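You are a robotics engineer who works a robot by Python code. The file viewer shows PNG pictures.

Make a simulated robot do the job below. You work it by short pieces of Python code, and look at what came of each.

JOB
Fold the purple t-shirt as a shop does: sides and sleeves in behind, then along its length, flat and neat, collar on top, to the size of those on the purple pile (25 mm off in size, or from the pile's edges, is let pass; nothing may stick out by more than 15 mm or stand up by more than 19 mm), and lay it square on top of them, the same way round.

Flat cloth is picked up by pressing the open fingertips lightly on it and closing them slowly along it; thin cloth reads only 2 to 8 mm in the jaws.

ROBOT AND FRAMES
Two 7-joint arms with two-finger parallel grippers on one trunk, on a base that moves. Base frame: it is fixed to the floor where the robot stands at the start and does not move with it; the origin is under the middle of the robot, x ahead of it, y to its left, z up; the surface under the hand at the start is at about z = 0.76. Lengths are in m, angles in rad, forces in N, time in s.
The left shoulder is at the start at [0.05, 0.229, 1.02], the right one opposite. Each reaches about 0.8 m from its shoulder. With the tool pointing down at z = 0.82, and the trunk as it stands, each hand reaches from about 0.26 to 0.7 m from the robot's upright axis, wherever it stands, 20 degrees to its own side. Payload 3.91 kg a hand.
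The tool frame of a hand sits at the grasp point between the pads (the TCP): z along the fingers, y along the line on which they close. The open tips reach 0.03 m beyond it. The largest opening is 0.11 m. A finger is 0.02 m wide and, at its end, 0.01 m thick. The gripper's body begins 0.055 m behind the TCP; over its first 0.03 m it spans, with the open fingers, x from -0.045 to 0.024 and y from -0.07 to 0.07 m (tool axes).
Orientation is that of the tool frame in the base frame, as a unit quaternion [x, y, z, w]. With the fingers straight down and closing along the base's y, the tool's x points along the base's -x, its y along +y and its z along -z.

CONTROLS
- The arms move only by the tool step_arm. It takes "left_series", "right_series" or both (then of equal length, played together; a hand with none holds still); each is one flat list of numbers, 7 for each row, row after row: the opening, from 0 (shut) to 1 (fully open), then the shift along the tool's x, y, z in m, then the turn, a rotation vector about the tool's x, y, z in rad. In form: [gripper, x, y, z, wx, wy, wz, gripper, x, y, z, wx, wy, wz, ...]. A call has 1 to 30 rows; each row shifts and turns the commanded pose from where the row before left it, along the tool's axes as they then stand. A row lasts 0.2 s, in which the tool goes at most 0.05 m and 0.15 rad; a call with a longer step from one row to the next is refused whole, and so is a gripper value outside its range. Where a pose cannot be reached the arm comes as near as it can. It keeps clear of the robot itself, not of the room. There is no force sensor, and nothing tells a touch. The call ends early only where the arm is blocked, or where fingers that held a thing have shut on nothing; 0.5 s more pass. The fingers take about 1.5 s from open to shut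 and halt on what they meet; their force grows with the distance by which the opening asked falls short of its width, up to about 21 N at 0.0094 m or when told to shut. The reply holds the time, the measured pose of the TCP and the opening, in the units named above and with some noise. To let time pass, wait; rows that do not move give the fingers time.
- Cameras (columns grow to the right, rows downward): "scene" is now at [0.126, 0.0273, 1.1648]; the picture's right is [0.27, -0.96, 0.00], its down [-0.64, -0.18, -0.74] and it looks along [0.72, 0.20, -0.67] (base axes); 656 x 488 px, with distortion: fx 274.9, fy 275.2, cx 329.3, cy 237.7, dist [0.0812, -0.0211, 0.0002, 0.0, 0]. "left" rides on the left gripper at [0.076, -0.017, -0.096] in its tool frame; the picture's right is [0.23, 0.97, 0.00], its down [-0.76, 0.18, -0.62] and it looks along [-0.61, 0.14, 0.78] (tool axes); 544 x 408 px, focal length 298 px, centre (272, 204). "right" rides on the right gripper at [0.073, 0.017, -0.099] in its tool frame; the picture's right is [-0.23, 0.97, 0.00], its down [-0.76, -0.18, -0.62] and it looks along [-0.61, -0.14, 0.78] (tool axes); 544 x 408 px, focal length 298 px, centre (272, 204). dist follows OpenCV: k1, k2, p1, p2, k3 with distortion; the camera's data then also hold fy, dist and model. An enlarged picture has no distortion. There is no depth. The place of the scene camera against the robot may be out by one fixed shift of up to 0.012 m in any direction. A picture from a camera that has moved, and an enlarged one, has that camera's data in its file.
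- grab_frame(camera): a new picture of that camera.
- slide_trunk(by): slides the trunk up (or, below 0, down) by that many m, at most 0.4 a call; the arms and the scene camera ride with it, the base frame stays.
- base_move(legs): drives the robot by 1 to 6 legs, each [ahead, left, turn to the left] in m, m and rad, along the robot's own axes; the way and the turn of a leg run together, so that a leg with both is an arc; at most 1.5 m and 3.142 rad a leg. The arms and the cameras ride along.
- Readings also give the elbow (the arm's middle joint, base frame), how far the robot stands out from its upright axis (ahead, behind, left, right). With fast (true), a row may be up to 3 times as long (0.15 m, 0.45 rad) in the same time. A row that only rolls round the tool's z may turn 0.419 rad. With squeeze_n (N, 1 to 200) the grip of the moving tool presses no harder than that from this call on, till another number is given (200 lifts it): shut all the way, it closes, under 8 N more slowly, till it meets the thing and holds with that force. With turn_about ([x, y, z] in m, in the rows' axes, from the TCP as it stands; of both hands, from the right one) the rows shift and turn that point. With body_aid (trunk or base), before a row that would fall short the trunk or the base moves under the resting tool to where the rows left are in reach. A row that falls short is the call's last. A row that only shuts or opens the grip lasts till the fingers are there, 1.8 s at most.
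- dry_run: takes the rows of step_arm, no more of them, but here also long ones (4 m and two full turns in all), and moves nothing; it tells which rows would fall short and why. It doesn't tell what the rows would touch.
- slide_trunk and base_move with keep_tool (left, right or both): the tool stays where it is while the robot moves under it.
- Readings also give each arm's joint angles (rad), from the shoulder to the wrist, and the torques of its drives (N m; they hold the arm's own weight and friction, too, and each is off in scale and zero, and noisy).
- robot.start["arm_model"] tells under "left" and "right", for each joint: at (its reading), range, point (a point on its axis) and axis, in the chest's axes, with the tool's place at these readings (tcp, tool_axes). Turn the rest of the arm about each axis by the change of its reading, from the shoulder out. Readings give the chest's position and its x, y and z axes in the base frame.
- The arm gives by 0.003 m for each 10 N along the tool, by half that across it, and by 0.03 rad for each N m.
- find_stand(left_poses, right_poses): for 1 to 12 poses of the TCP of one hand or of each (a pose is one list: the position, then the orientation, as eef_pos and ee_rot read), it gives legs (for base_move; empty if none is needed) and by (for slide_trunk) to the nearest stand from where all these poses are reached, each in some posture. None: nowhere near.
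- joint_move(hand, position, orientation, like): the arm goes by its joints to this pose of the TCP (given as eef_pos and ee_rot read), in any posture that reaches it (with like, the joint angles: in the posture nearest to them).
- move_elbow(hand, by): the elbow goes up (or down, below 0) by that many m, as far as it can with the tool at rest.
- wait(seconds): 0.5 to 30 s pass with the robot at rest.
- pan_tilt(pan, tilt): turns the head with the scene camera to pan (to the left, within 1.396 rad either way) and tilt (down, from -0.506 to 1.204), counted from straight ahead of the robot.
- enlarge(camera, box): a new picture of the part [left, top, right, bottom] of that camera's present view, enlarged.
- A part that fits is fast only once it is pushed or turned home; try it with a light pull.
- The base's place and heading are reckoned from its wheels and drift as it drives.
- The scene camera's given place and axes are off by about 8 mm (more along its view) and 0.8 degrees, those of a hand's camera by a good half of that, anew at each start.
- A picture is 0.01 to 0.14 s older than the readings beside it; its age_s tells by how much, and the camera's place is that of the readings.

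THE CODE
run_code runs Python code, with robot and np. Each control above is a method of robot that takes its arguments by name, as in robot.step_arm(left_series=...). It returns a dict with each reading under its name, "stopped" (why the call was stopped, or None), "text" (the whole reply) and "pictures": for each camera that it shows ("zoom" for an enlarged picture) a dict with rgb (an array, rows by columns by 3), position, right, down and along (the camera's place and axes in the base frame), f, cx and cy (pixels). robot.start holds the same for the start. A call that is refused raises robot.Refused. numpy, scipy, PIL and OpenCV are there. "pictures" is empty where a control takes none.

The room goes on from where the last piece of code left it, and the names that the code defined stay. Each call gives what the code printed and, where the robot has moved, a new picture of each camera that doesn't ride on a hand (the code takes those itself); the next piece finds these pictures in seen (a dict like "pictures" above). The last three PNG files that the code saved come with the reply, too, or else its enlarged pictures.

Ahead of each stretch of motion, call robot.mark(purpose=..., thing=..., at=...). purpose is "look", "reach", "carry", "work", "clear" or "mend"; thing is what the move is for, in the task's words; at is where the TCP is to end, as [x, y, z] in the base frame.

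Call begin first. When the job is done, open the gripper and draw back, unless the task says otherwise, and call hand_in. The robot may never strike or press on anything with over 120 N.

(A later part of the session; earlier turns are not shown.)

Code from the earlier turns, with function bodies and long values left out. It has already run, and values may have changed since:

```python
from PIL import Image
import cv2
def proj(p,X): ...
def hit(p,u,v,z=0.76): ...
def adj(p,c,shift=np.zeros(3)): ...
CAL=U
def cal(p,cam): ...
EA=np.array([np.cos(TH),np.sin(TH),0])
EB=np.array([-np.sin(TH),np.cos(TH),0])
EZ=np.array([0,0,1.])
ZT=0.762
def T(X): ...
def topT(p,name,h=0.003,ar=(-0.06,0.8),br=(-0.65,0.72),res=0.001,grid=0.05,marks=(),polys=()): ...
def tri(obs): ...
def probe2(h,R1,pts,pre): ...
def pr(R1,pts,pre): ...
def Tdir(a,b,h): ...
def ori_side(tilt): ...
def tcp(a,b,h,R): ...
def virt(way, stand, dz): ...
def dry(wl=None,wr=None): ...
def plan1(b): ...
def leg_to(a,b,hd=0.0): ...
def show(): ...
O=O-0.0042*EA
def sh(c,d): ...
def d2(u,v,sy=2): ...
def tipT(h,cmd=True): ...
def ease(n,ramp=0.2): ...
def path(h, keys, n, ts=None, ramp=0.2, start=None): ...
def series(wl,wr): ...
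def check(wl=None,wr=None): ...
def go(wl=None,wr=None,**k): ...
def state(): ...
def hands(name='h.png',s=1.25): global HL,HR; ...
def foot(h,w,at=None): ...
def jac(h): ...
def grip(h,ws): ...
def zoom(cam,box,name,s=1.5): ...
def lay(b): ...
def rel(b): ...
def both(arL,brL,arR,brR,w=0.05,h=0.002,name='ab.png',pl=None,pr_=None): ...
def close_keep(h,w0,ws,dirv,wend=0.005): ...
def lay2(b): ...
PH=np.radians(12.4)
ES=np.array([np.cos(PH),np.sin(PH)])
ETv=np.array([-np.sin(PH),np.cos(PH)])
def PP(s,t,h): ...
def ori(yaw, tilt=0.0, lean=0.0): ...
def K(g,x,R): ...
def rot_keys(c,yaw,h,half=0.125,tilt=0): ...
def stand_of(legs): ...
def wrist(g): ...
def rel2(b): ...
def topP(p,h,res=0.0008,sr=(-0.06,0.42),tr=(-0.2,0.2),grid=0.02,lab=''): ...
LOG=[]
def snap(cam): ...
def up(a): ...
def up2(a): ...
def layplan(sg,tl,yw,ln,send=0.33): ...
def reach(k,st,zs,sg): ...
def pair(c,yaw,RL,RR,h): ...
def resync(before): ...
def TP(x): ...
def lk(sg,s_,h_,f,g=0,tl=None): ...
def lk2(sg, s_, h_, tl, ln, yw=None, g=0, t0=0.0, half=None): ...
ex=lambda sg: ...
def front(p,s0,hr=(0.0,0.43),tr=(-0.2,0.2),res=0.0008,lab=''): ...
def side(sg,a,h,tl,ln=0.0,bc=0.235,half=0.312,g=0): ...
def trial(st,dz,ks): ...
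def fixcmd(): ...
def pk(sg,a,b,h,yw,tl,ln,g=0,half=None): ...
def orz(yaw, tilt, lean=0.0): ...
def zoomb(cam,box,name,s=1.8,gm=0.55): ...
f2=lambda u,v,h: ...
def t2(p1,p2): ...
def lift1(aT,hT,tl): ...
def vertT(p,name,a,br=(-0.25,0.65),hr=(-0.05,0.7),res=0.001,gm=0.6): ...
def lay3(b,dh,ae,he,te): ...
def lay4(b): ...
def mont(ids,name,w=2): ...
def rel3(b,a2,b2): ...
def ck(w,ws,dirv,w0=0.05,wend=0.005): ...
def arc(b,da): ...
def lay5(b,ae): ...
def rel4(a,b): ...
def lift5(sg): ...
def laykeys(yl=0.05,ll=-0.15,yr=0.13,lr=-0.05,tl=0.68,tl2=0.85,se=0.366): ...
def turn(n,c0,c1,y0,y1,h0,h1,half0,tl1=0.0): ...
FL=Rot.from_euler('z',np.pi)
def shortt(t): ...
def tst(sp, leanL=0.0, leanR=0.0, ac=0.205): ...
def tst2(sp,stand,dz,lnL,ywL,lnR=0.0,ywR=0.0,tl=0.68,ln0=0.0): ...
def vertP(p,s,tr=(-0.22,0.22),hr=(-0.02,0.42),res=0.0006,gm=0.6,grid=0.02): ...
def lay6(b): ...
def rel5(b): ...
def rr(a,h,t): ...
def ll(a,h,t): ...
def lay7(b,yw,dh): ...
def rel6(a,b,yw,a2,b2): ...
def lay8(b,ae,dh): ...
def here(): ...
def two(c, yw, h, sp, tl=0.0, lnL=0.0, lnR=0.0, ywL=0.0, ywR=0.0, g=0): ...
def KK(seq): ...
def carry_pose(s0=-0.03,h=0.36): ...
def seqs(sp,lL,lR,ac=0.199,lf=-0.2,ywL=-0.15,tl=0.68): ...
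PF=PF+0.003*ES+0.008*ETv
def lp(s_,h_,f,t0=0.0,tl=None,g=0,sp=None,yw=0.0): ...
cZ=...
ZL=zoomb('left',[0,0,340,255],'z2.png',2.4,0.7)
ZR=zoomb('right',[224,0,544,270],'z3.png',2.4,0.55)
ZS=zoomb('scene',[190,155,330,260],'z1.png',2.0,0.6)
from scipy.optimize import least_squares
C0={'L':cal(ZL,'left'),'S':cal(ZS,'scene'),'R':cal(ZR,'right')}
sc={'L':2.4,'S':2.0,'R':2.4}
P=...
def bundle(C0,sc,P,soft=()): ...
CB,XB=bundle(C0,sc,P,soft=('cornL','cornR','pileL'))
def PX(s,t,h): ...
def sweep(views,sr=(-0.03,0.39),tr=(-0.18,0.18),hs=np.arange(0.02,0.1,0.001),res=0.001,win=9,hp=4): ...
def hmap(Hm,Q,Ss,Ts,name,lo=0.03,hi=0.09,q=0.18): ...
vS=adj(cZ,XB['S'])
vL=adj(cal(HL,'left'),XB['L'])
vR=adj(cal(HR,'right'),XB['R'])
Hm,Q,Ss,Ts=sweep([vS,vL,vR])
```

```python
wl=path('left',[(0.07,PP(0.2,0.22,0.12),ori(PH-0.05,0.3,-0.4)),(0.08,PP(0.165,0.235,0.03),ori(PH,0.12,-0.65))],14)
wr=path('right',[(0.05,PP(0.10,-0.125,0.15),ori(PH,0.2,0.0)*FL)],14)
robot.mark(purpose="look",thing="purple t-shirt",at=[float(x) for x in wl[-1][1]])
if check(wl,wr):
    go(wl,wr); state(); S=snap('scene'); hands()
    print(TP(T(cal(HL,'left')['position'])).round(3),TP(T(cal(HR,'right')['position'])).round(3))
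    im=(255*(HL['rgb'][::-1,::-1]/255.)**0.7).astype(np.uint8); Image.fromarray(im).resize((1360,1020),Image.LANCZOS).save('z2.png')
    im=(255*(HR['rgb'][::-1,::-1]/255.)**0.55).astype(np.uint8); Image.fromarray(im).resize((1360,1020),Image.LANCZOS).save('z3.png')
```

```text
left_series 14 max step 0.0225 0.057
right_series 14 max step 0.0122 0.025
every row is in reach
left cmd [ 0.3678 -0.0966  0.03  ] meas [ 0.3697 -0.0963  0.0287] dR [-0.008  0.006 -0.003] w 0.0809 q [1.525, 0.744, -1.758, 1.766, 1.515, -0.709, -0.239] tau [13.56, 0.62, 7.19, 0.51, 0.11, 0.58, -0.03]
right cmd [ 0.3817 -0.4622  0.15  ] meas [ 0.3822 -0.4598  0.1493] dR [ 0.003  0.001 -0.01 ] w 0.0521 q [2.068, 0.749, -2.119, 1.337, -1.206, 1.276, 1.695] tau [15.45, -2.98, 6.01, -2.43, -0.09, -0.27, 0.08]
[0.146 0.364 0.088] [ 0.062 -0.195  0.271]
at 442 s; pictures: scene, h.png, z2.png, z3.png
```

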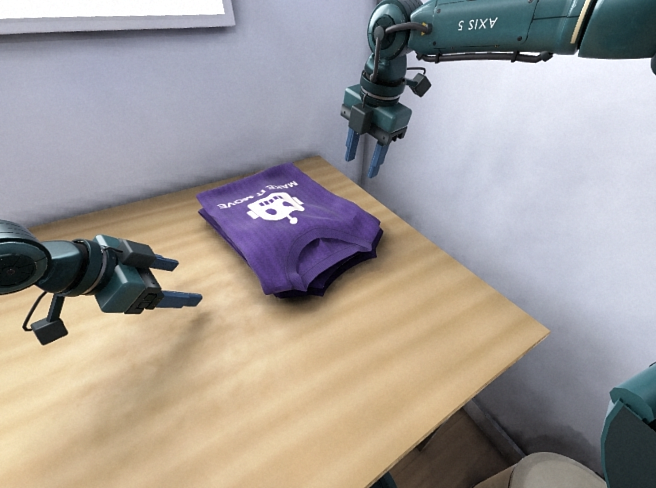

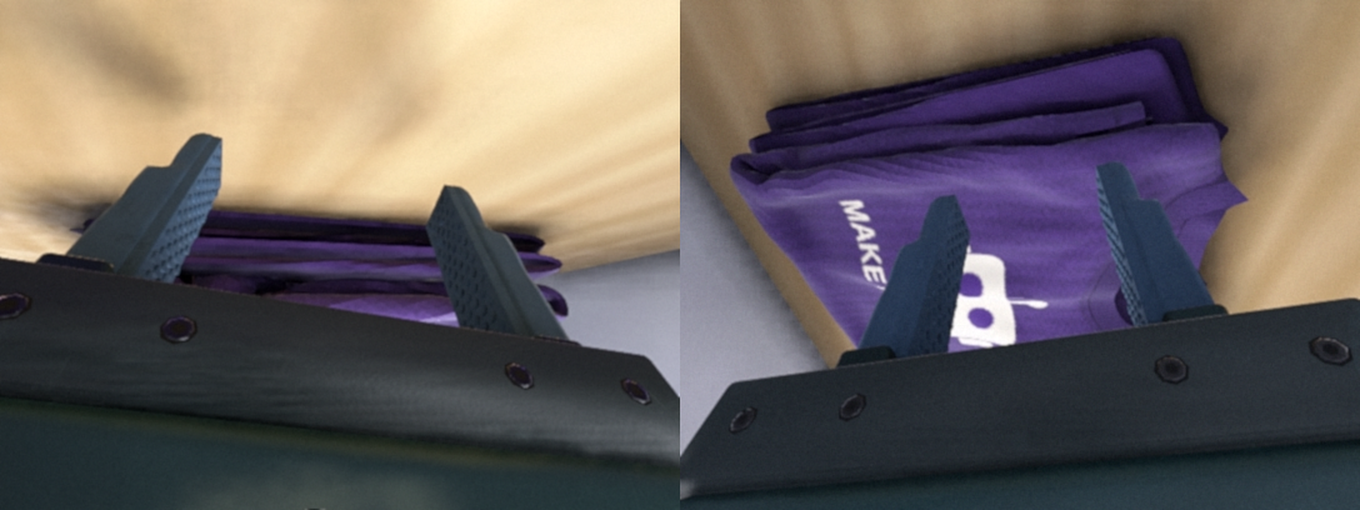

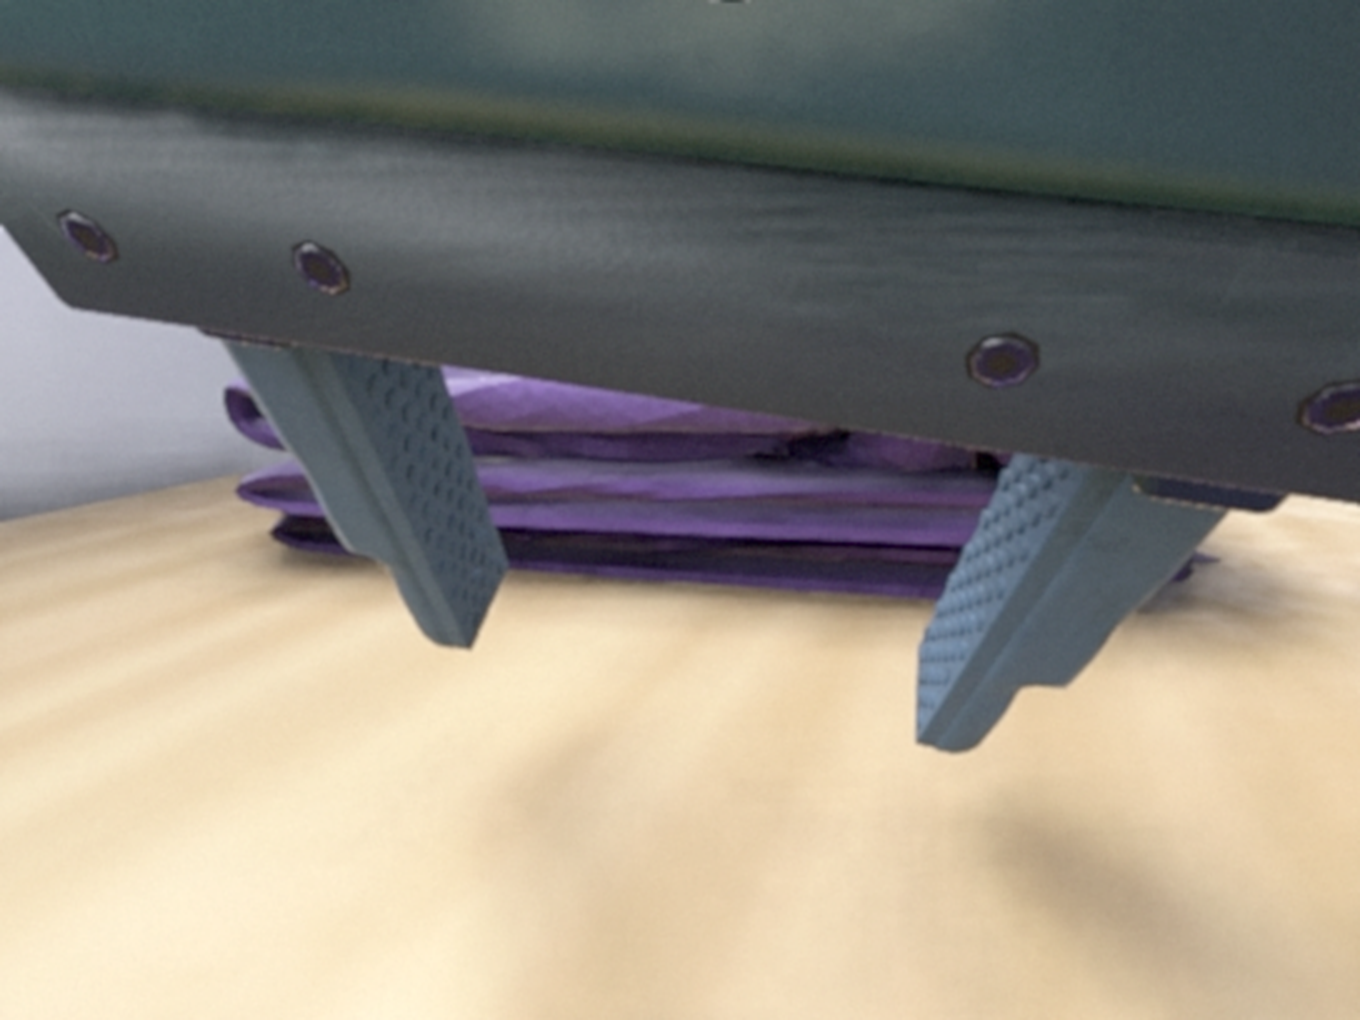

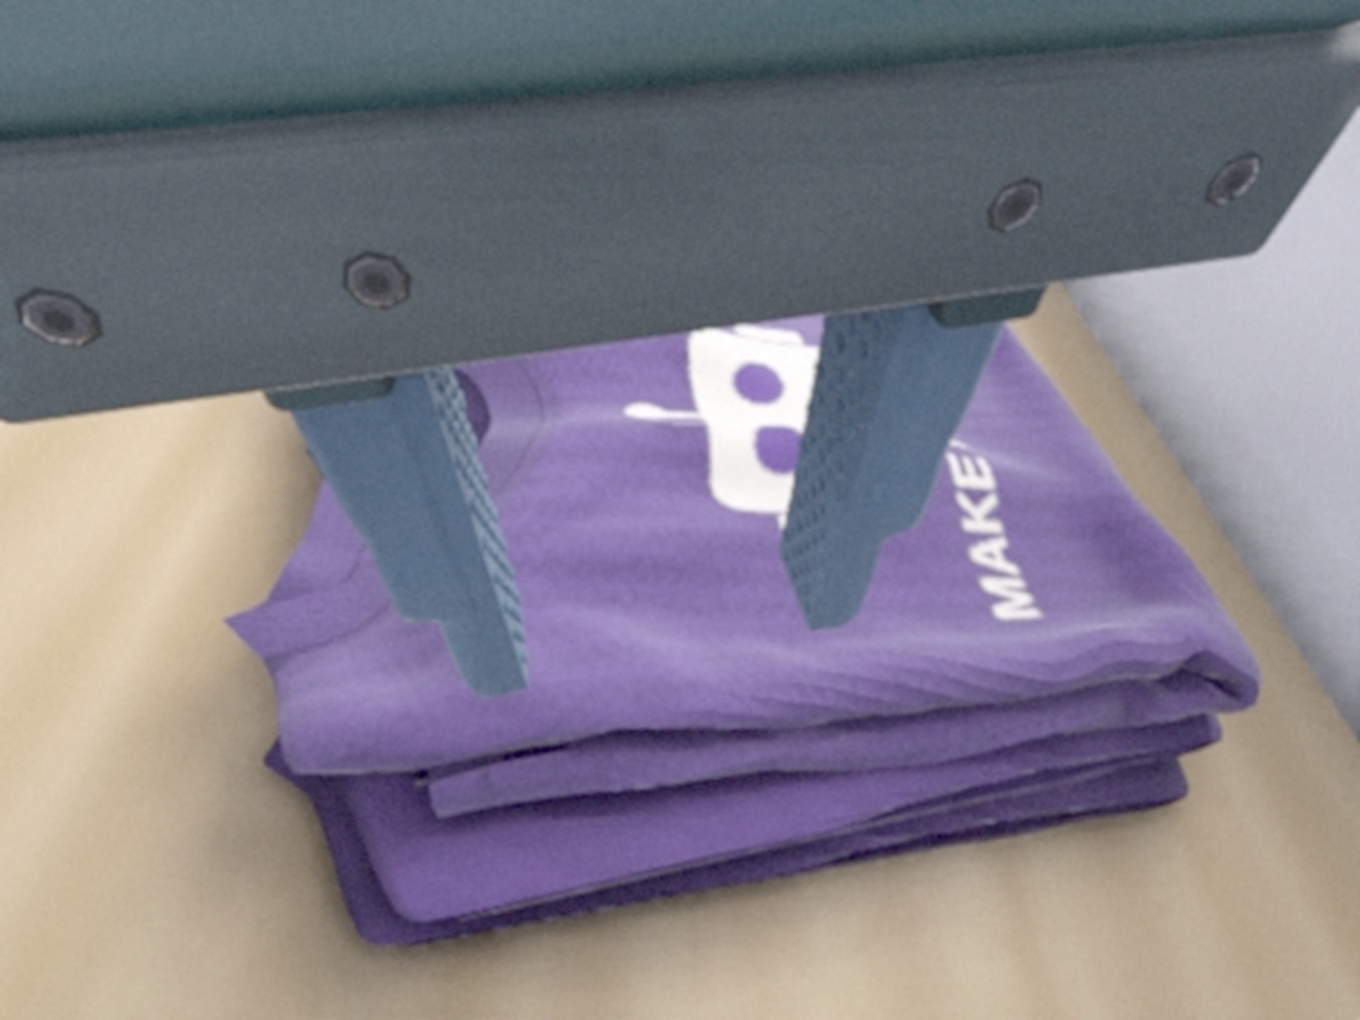

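```python
import inspect
state()
```

```text
left cmd [ 0.3678 -0.0966  0.03  ] meas [ 0.3697 -0.0963  0.0287] dR [-0.008  0.006 -0.003] w 0.0809 q [1.525, 0.744, -1.758, 1.766, 1.515, -0.709, -0.239] tau [13.56, 0.62, 7.19, 0.51, 0.11, 0.58, -0.03]
right cmd [ 0.3817 -0.4622  0.15  ] meas [ 0.3822 -0.4598  0.1493] dR [ 0.003  0.001 -0.01 ] w 0.0521 q [2.068, 0.749, -2.119, 1.337, -1.206, 1.276, 1.695] tau [15.45, -2.98, 6.01, -2.43, -0.09, -0.27, 0.08]
at 442 s; pictures: none, as the robot has not moved
```

```python
hands('h.png',1.6)
Z=zoomb('scene',[180,145,410,320],'z.png',1.8,0.7)
S0=snap('scene'); Image.fromarray(S0['rgb']).resize((1312,976),Image.LANCZOS).save('s.png')
```

```text
at 442 s; pictures: h.png, z.png, s.png
```

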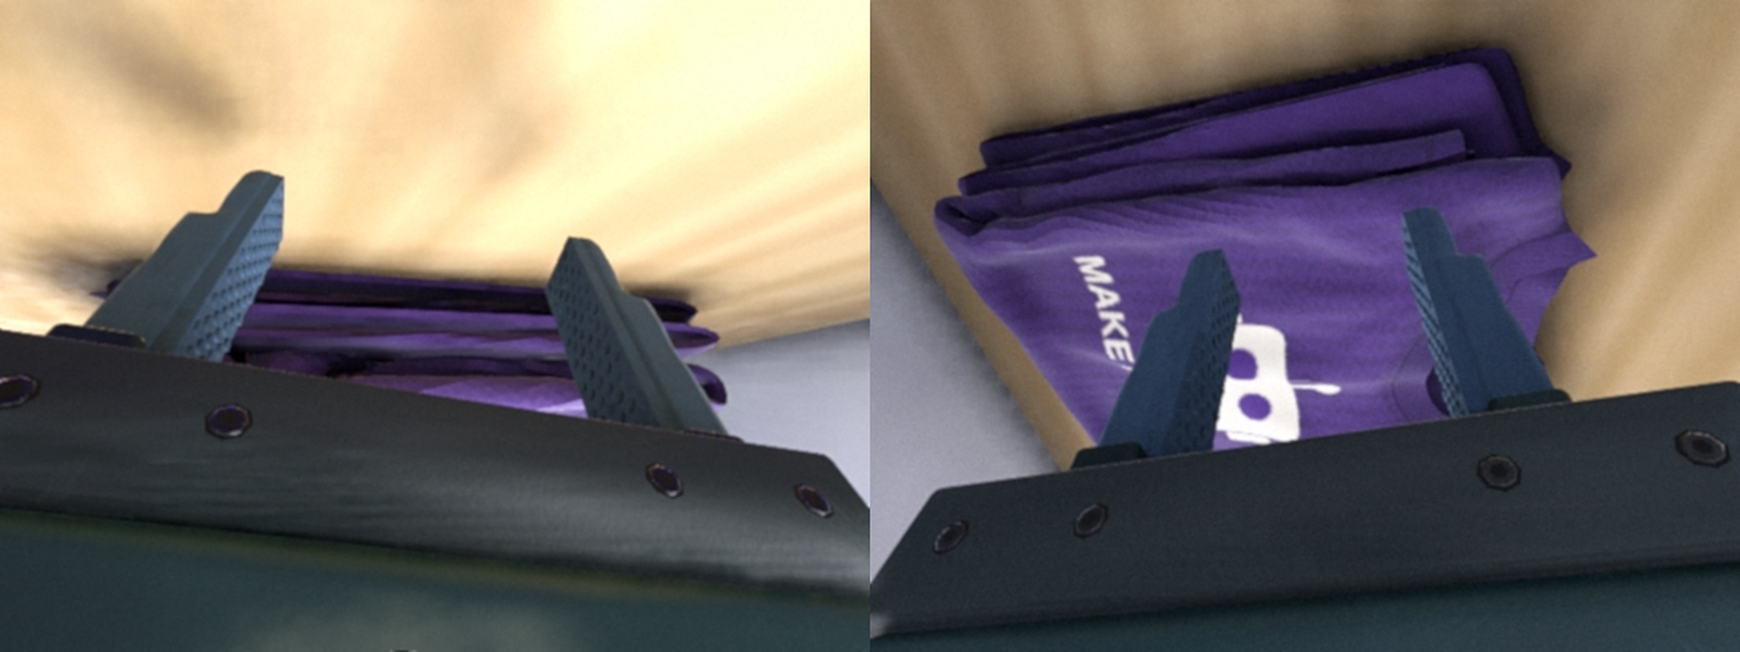

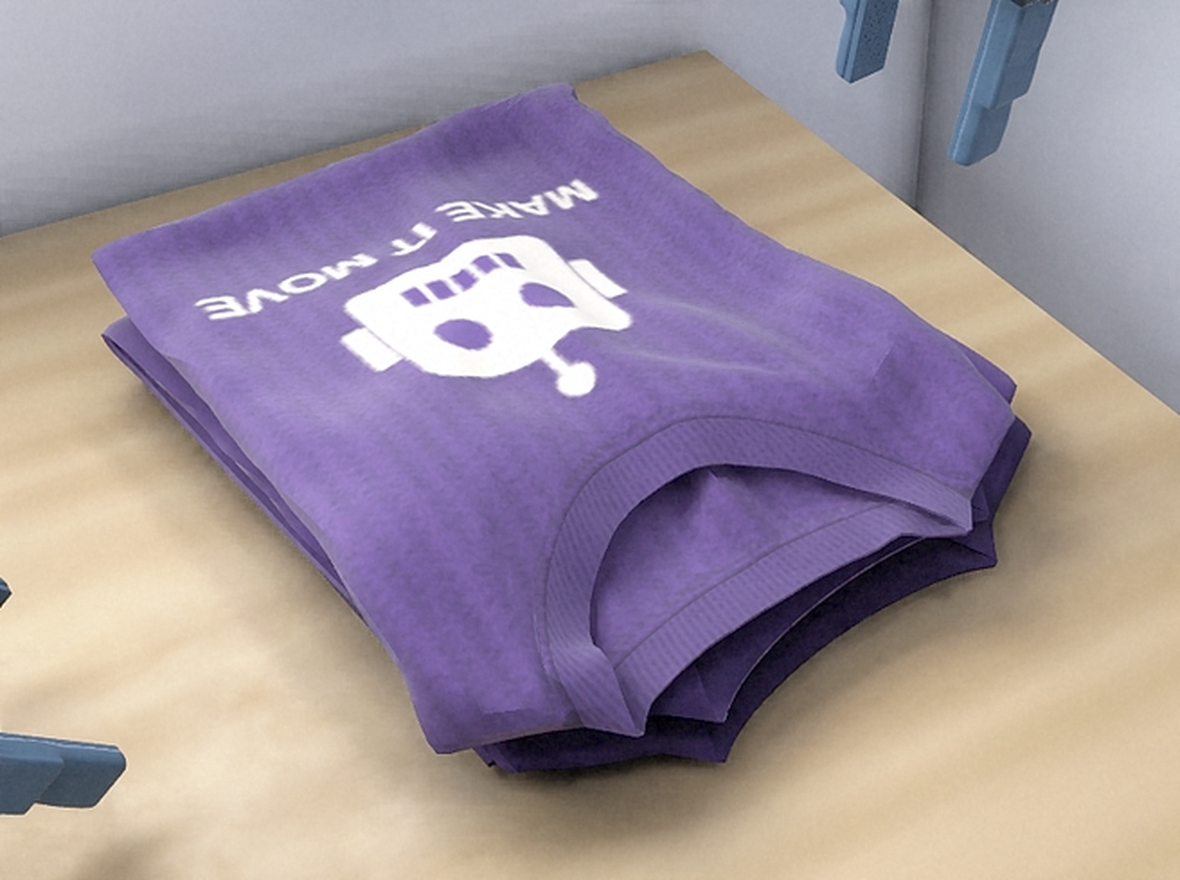

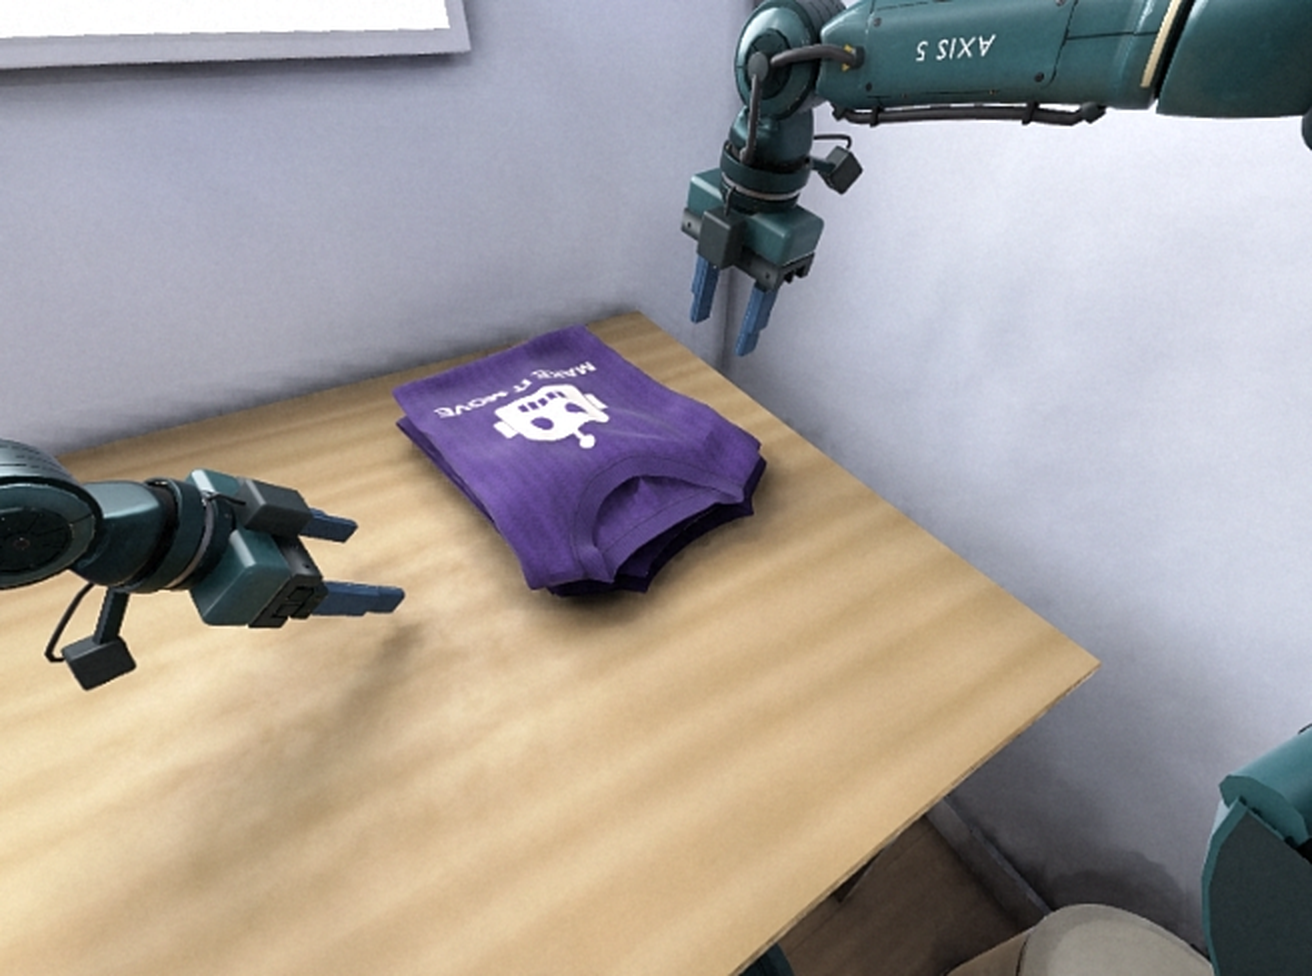

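```python
zl=robot.enlarge(camera='left',box=[130,150,360,322])['pictures']['zoom']
im=(255*(zl['rgb']/255.)**0.5).astype(np.uint8)[::-1,::-1]; Image.fromarray(im).resize((int(im.shape[1]*2.4),int(im.shape[0]*2.4)),Image.LANCZOS).save('zl.png')
zr=zoomb('right',[20,10,470,300],'zr.png',2.6,0.6)
print(zl['rgb'].shape, XB if 'XB' in globals() else None)
```

```text
(408, 544, 3) {'L': array([ 2.70930417e-03, -5.38426666e-04,  4.46813953e-04,  5.61031083e-05,
        2.03426877e-03,  6.39953746e-03]), 'S': array([ 2.20316939e-03,  8.10790334e-05,  1.99199535e-04,  3.01178374e-03,
        3.04372074e-03, -3.46272284e-03]), 'R': array([0.00156867, 0.00089849, 0.00038796, 0.0008288 , 0.00545889,
       0.00445864])}
at 442 s; pictures: zl.png, zr.png
```

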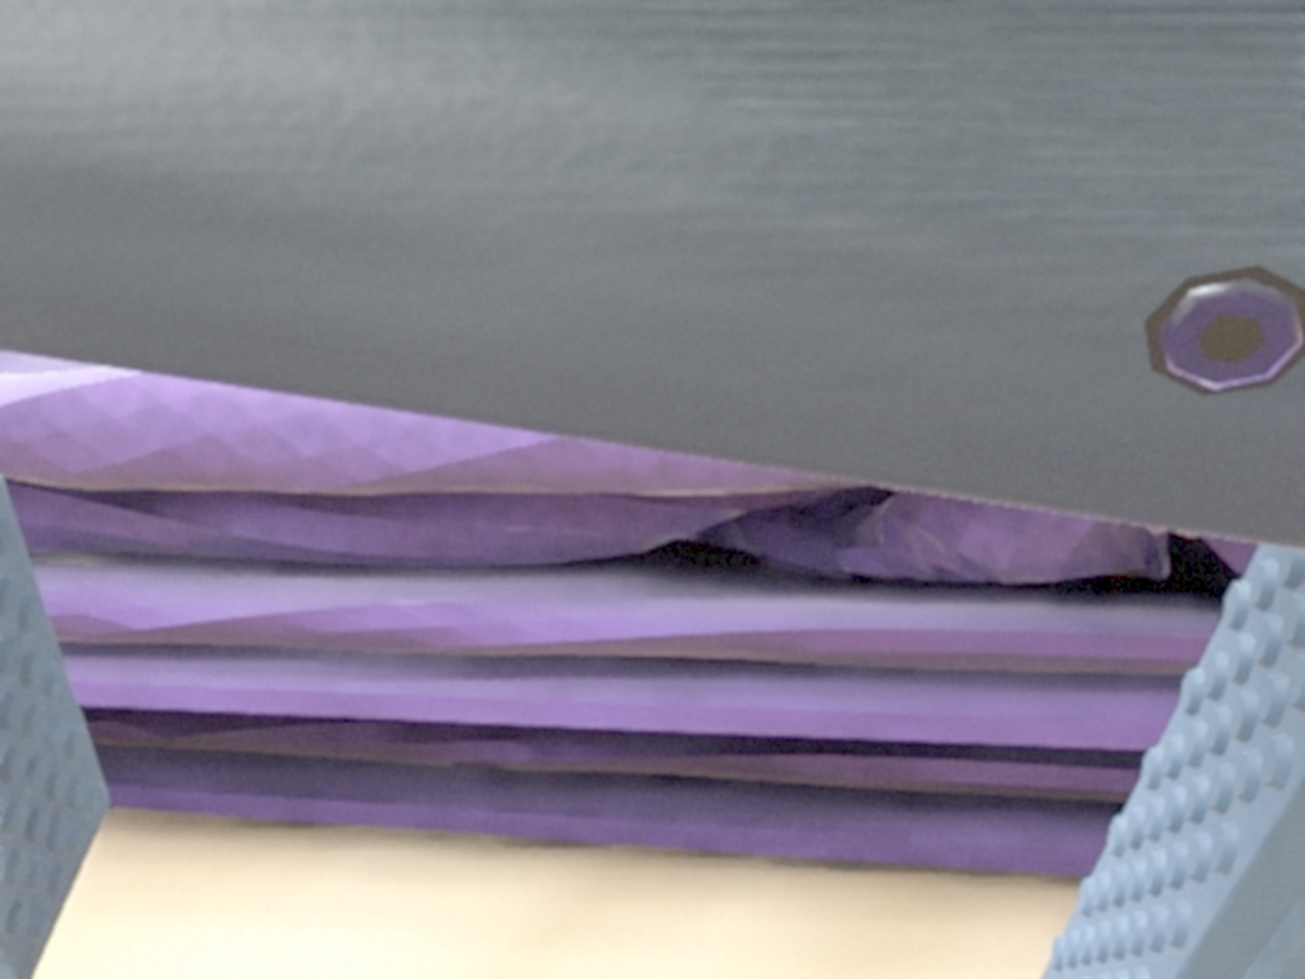

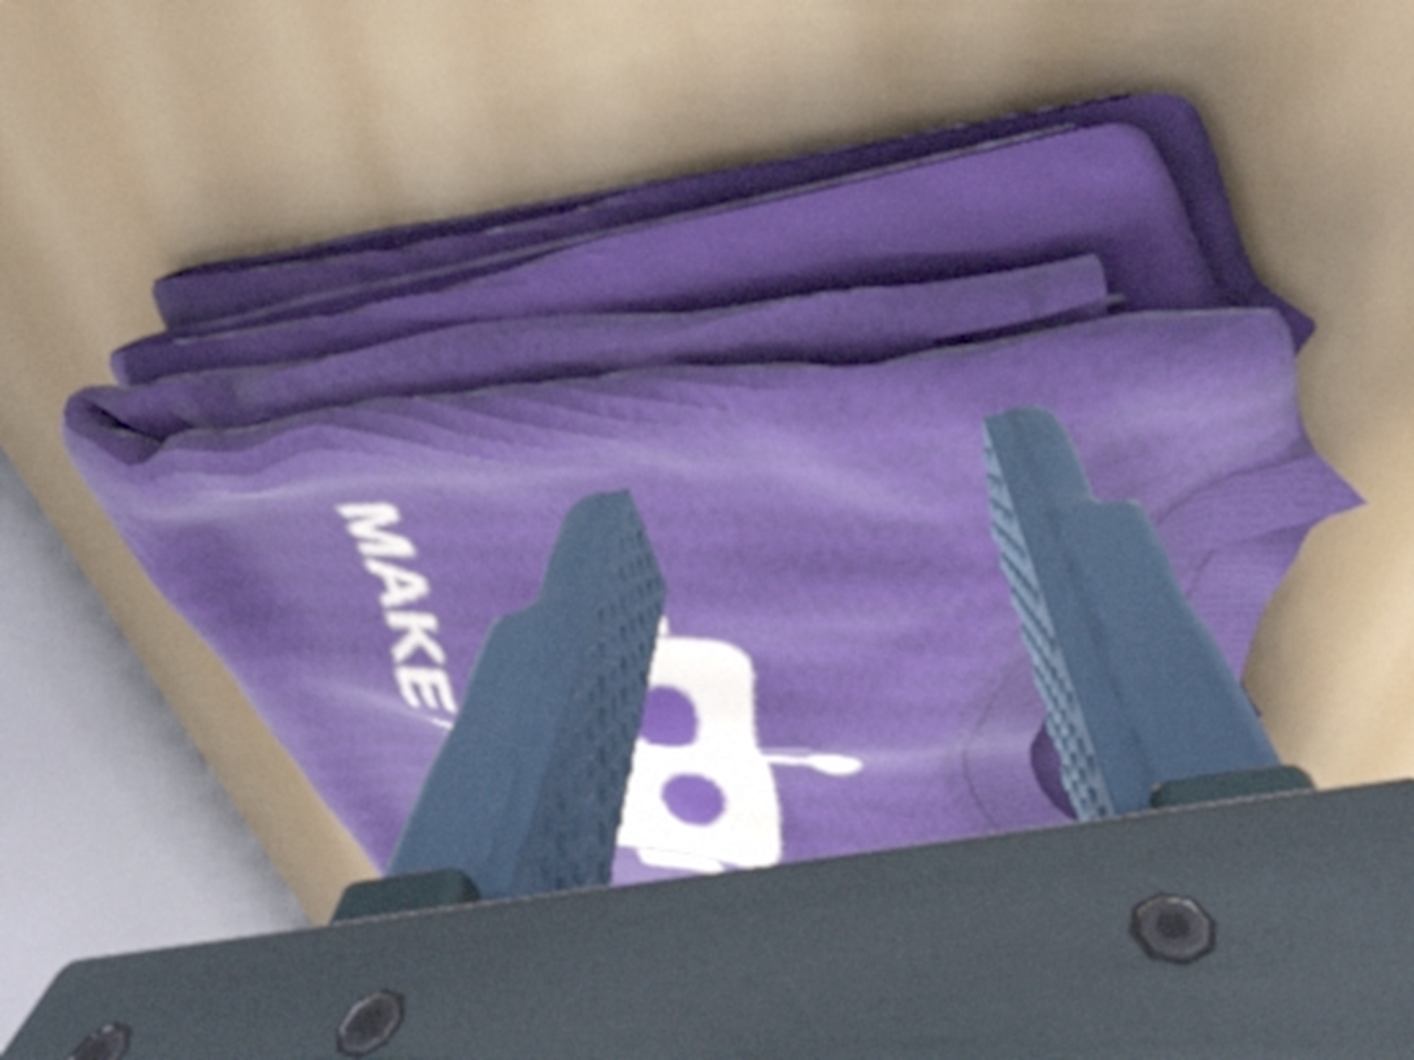

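```python
Rl=ori(PH,0.12,-0.65)
wl=path('left',[(0.11,PP(0.14,0.205,0.055),Rl)],5)
if check(wl):
    robot.mark(purpose='reach',thing='purple t-shirt',at=[float(x) for x in wl[-1][1]])
    go(wl); state()
    HL=snap('left'); im=(255*(HL['rgb']/255.)**0.6).astype(np.uint8)[::-1,::-1]; Image.fromarray(im).resize((1360,1020),Image.LANCZOS).save('hl.png')
    zl=robot.enlarge(camera='left',box=[150,130,370,295])['pictures']['zoom']
    im=(255*(zl['rgb']/255.)**0.5).astype(np.uint8)[::-1,::-1]; Image.fromarray(im).resize((int(im.shape[1]*2.4),int(im.shape[0]*2.4)),Image.LANCZOS).save('zl.png')
```

```text
left_series 5 max step 0.0108 0.0
every row is in reach
left cmd [ 0.3499 -0.1313  0.055 ] meas [ 0.3515 -0.1311  0.0536] dR [-0.006  0.007 -0.   ] w 0.11 q [1.567, 0.672, -1.735, 1.815, 1.449, -0.761, -0.079] tau [13.29, 1.23, 7.21, 0.16, 0.11, 0.64, -0.08]
right cmd [ 0.3817 -0.4622  0.15  ] meas [ 0.3822 -0.4598  0.1494] dR [ 0.003  0.001 -0.01 ] w 0.0521 q [2.068, 0.749, -2.119, 1.337, -1.206, 1.276, 1.695] tau [15.05, -2.54, 5.78, -2.43, 0.04, -0.23, 0.02]
at 443 s; pictures: scene, hl.png, zl.png
```

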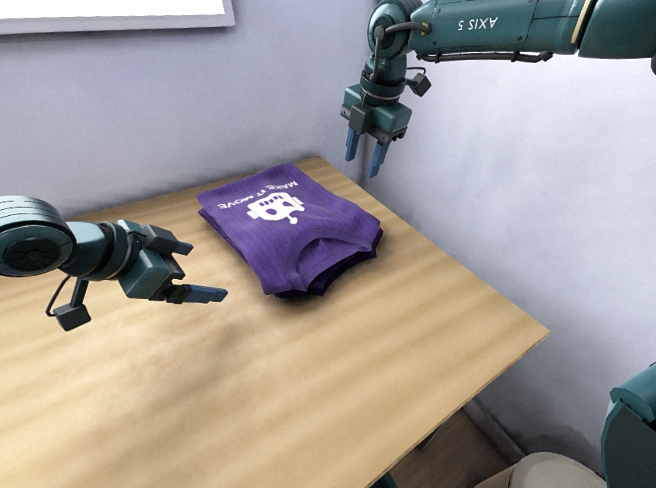

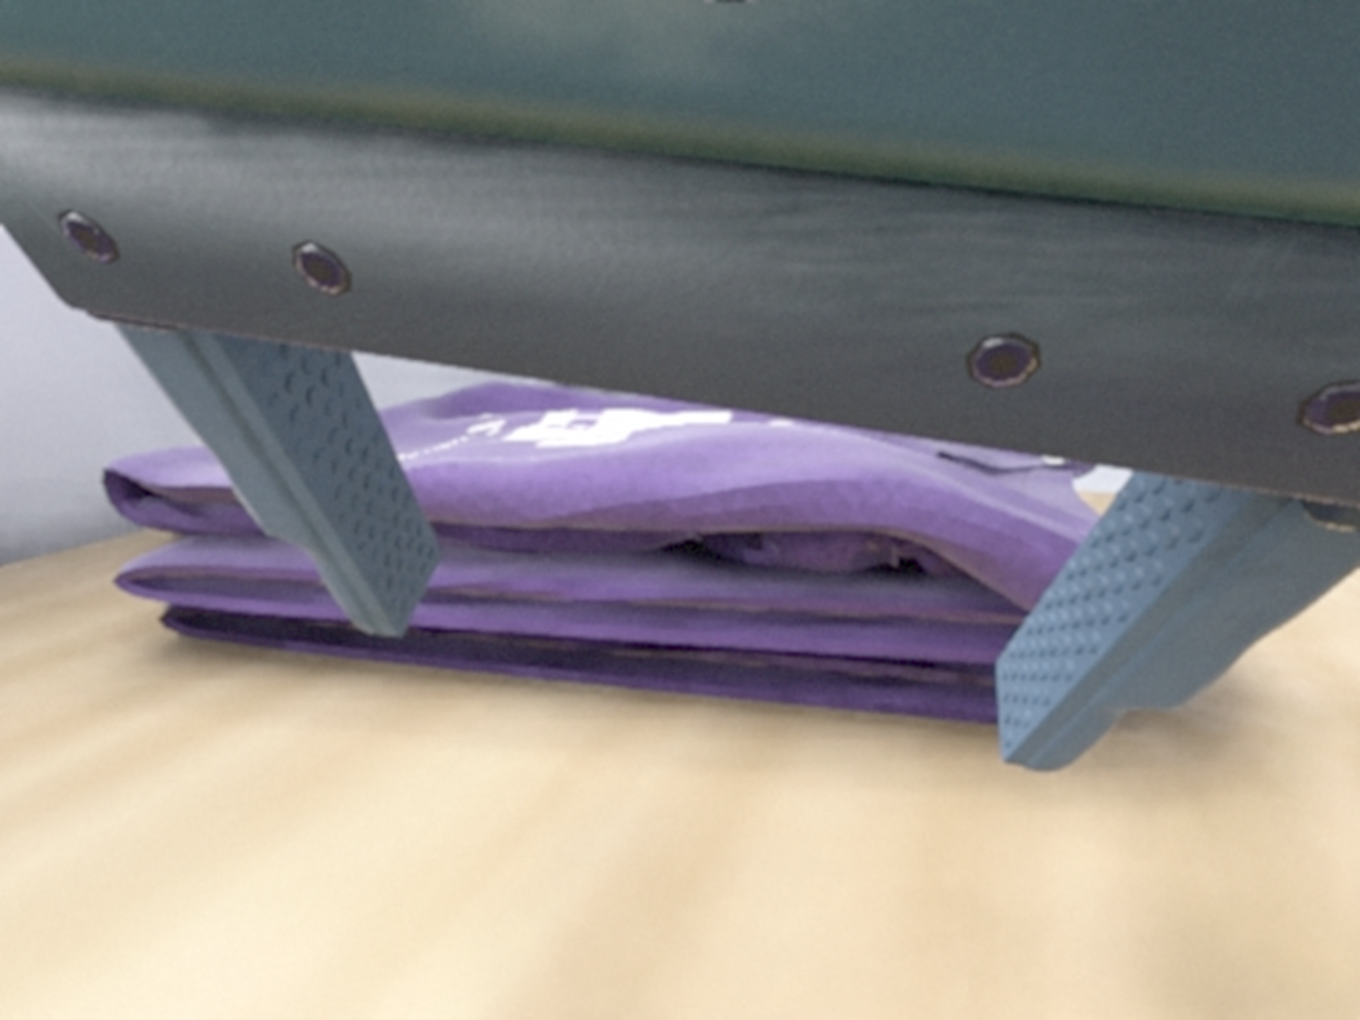

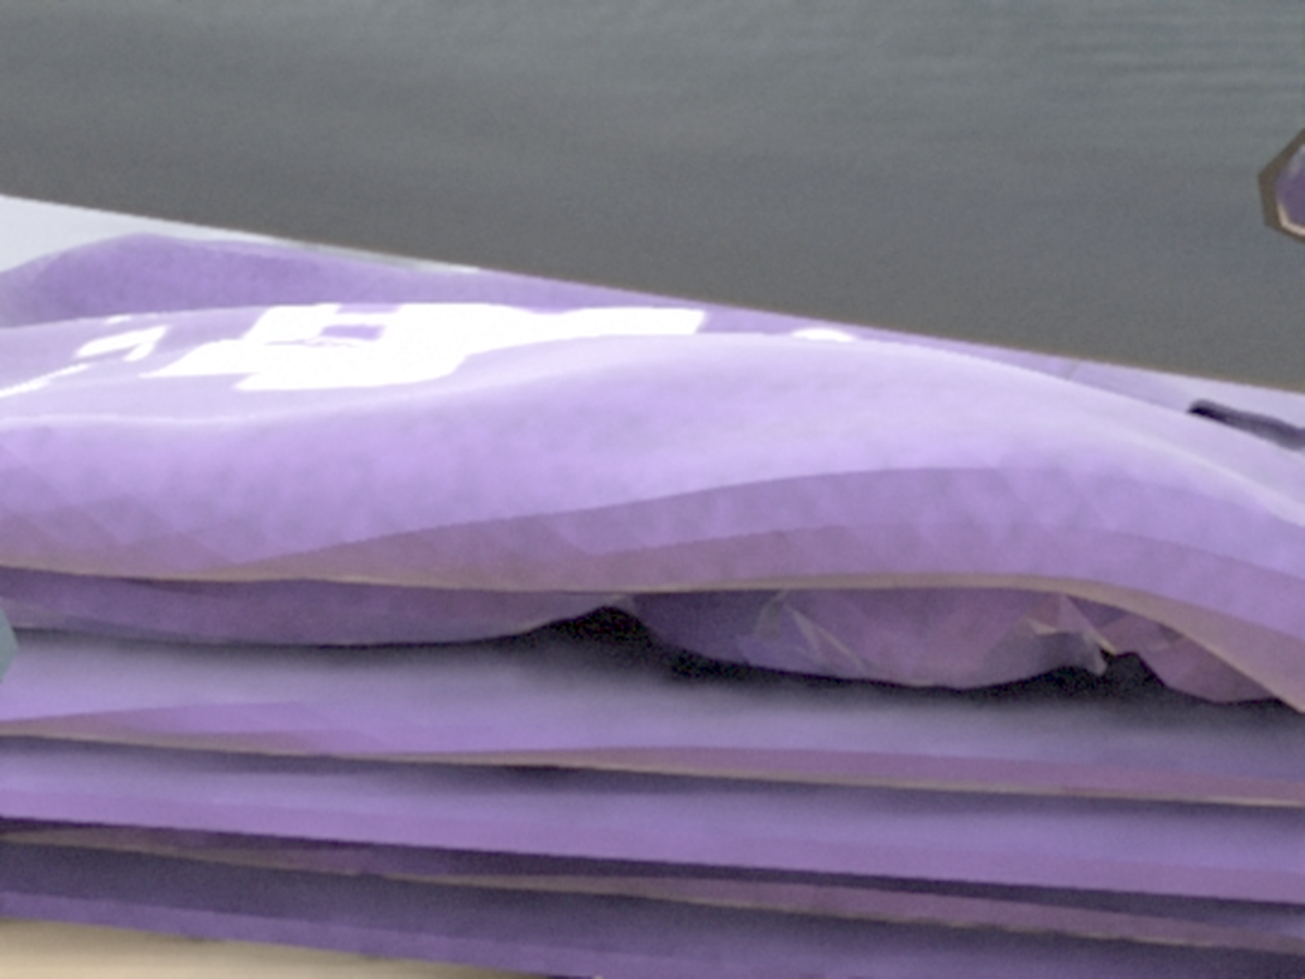

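```python
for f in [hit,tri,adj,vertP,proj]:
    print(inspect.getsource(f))
print([(round(l[0],1),l[1]) for l in LOG[-12:]])
ZL2=adj(cal(zl,'left'),XB['L'])
def unflip(p,uv,s): H_,W_=p['rgb'].shape[:2]; return (W_-1-((uv[0]+0.5)/s-0.5),H_-1-((uv[1]+0.5)/s-0.5))
print('cam',TP(T(np.array(ZL2['position']))))
for n,uv in dict(a=(0,630),b=(300,645),c=(520,635),d=(650,642),e=(800,675),f=(950,688),g=(1100,672),h=(1230,700),pe1=(100,735),pe2=(1000,790)).items():
    print(n,[TP(hit(ZL2,unflip(zl,uv,2.4),h)).round(3) for h in (0.026,0.034,0.038)])
```

```text
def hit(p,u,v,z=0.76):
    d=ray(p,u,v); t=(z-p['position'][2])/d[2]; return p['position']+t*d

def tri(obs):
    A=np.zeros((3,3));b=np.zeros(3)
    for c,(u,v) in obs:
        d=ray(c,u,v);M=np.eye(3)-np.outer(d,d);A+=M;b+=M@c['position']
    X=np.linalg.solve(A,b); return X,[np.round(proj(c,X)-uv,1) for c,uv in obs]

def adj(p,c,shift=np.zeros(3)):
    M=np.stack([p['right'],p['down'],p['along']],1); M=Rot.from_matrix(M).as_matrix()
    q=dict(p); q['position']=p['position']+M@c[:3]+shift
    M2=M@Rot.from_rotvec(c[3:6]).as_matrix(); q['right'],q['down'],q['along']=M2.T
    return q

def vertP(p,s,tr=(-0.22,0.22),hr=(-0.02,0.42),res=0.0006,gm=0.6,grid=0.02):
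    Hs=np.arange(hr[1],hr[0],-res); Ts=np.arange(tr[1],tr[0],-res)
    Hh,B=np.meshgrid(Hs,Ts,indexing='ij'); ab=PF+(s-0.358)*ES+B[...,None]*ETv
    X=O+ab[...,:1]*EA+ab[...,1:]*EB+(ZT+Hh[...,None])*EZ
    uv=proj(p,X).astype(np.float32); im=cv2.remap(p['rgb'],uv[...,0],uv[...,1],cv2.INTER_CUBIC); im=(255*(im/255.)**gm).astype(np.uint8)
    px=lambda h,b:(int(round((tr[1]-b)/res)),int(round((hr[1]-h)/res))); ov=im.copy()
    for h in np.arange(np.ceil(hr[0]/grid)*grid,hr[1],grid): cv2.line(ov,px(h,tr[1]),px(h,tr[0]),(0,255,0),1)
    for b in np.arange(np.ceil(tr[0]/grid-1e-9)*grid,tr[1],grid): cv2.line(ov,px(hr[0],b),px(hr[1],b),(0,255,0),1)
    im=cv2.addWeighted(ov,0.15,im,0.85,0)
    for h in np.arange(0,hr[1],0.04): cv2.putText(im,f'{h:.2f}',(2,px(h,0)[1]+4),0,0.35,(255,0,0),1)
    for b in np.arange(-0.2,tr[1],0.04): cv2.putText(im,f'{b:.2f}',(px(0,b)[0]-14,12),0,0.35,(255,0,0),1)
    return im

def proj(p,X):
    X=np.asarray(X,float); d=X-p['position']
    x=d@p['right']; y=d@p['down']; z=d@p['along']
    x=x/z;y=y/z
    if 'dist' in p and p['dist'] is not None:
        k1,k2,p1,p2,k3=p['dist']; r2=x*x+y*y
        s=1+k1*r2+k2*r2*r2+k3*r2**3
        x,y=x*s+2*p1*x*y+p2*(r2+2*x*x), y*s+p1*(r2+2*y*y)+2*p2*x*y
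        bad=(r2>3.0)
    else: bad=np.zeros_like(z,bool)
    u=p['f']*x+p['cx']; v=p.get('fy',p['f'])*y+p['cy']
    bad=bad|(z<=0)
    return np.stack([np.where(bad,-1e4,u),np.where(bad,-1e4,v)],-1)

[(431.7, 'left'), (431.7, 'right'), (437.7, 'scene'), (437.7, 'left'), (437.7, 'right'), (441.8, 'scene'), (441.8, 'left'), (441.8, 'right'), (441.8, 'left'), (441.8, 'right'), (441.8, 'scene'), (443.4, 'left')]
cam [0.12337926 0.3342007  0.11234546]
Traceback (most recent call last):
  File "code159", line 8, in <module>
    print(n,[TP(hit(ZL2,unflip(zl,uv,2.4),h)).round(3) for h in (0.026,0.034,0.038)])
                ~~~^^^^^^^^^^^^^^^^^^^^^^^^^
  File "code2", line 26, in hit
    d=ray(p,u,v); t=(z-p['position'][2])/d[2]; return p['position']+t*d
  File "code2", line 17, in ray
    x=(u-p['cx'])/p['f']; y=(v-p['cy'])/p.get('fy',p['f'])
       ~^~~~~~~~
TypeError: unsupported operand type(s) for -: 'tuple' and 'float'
at 443 s; pictures: none, as the robot has not moved
```

```python
def hitP(p,uv,h): return TP(T(hit(p,uv[0],uv[1],ZT+h)))
for n,uv in dict(a=(0,630),b=(300,645),c=(520,635),d=(650,642),e=(800,675),f=(950,688),g=(1100,672),h=(1230,700),pe1=(100,728),pe2=(1000,788)).items():
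    print(n,[hitP(ZL2,unflip(zl,uv,2.4),h).round(3) for h in (0.026,0.034,0.038)])
def sideP(p,t,sr=(-0.03,0.39),hr=(-0.01,0.11),res=0.0003,gm=0.5,lab=''):
    Hs=np.arange(hr[1],hr[0],-res); Ss=np.arange(sr[1],sr[0],-res)
    Hh,A=np.meshgrid(Hs,Ss,indexing='ij'); X=PX(A,np.full_like(A,t),Hh)
    uv=proj(p,X).astype(np.float32); im=cv2.remap(p['rgb'],uv[...,0],uv[...,1],cv2.INTER_CUBIC); im=(255*(im/255.)**gm).astype(np.uint8)
    px=lambda s,h:(int(round((sr[1]-s)/res)),int(round((hr[1]-h)/res))); ov=im.copy()
    for h in np.arange(0,hr[1],0.01): cv2.line(ov,px(sr[0],h),px(sr[1],h),(0,255,0),1)
    for s in np.arange(np.ceil(sr[0]/0.02)*0.02,sr[1],0.02): cv2.line(ov,px(s,hr[0]),px(s,hr[1]),(0,255,0),1)
    im=cv2.addWeighted(ov,0.15,im,0.85,0)
    for h in np.arange(0,hr[1],0.01): cv2.putText(im,f'{h:.2f}',(2,px(0,h)[1]+4),0,0.4,(255,0,0),1)
    for s in np.arange(np.ceil(sr[0]/0.02)*0.02,sr[1],0.02): cv2.putText(im,f'{s:.2f}',(px(s,0)[0]-14,12),0,0.4,(255,0,0),1)
    cv2.putText(im,lab,(60,im.shape[0]-8),0,0.5,(255,255,0),1)
    return im
L2=adj(cal(HL,'left'),XB['L']); L1=adj(cal([l for l in LOG if l[1]=='left'][-2][2],'left'),XB['L'])
Image.fromarray(np.vstack([sideP(L1,0.135,lab='L1 t=.135'),sideP(L2,0.135,lab='L2 t=.135'),sideP(L2,0.09,lab='L2 t=.09')])).save('side.png')
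```

```text
a [array([0.275, 0.07 , 0.026]), array([0.261, 0.095, 0.034]), array([0.254, 0.107, 0.038])]
b [array([0.222, 0.068, 0.026]), array([0.213, 0.093, 0.034]), array([0.208, 0.105, 0.038])]
c [array([0.188, 0.056, 0.026]), array([0.182, 0.081, 0.034]), array([0.179, 0.094, 0.038])]
d [array([0.166, 0.055, 0.026]), array([0.162, 0.081, 0.034]), array([0.16 , 0.094, 0.038])]
e [array([0.14 , 0.068, 0.026]), array([0.138, 0.093, 0.034]), array([0.138, 0.105, 0.038])]
f [array([0.117, 0.07 , 0.026]), array([0.117, 0.094, 0.034]), array([0.118, 0.107, 0.038])]
g [array([0.093, 0.057, 0.026]), array([0.096, 0.083, 0.034]), array([0.098, 0.096, 0.038])]
h [array([0.076, 0.067, 0.026]), array([0.08 , 0.092, 0.034]), array([0.082, 0.104, 0.038])]
pe1 [array([0.236, 0.112, 0.026]), array([0.226, 0.133, 0.034]), array([0.221, 0.143, 0.038])]
pe2 [array([0.111, 0.111, 0.026]), array([0.112, 0.131, 0.034]), array([0.112, 0.142, 0.038])]
at 443 s; pictures: side.png
```

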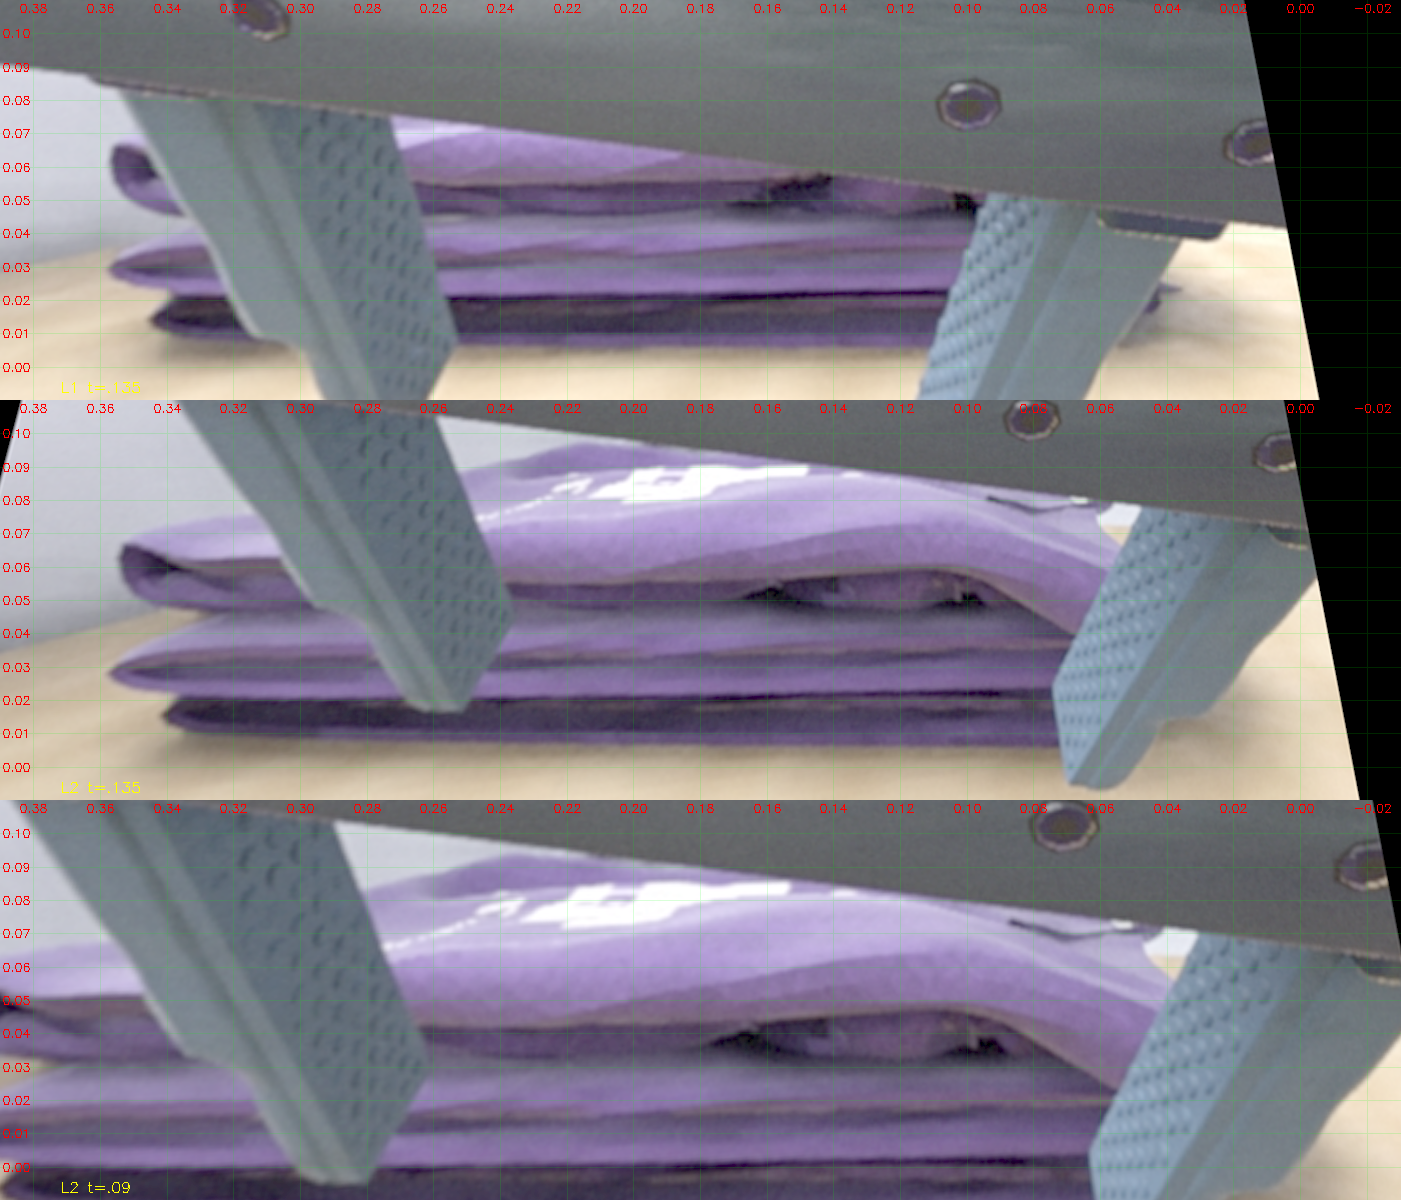

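```python
Rr=ori(PH,0.0,0.0)*FL
for s_,ti,le in [(0.14,0,0),(0.14,0,-0.2),(0.14,0,0.2),(0.16,0,0),(0.18,0,0)]:
    R_=ori(PH,ti,le)*FL
    w=path('right',[(0.10,PP(s_,-0.08,0.09),R_),(0.10,PP(s_,-0.08,0.048),R_),(0.10,PP(s_,-0.11,0.048),R_)],12)
    print(s_,ti,le,dry(None,w))
```

```text
0.14 0 0 every row is in reach
0.14 0 -0.2 every row is in reach
0.14 0 0.2 every row is in reach
0.16 0 0 every row is in reach
0.18 0 0 every row is in reach
at 443 s; pictures: scene
```

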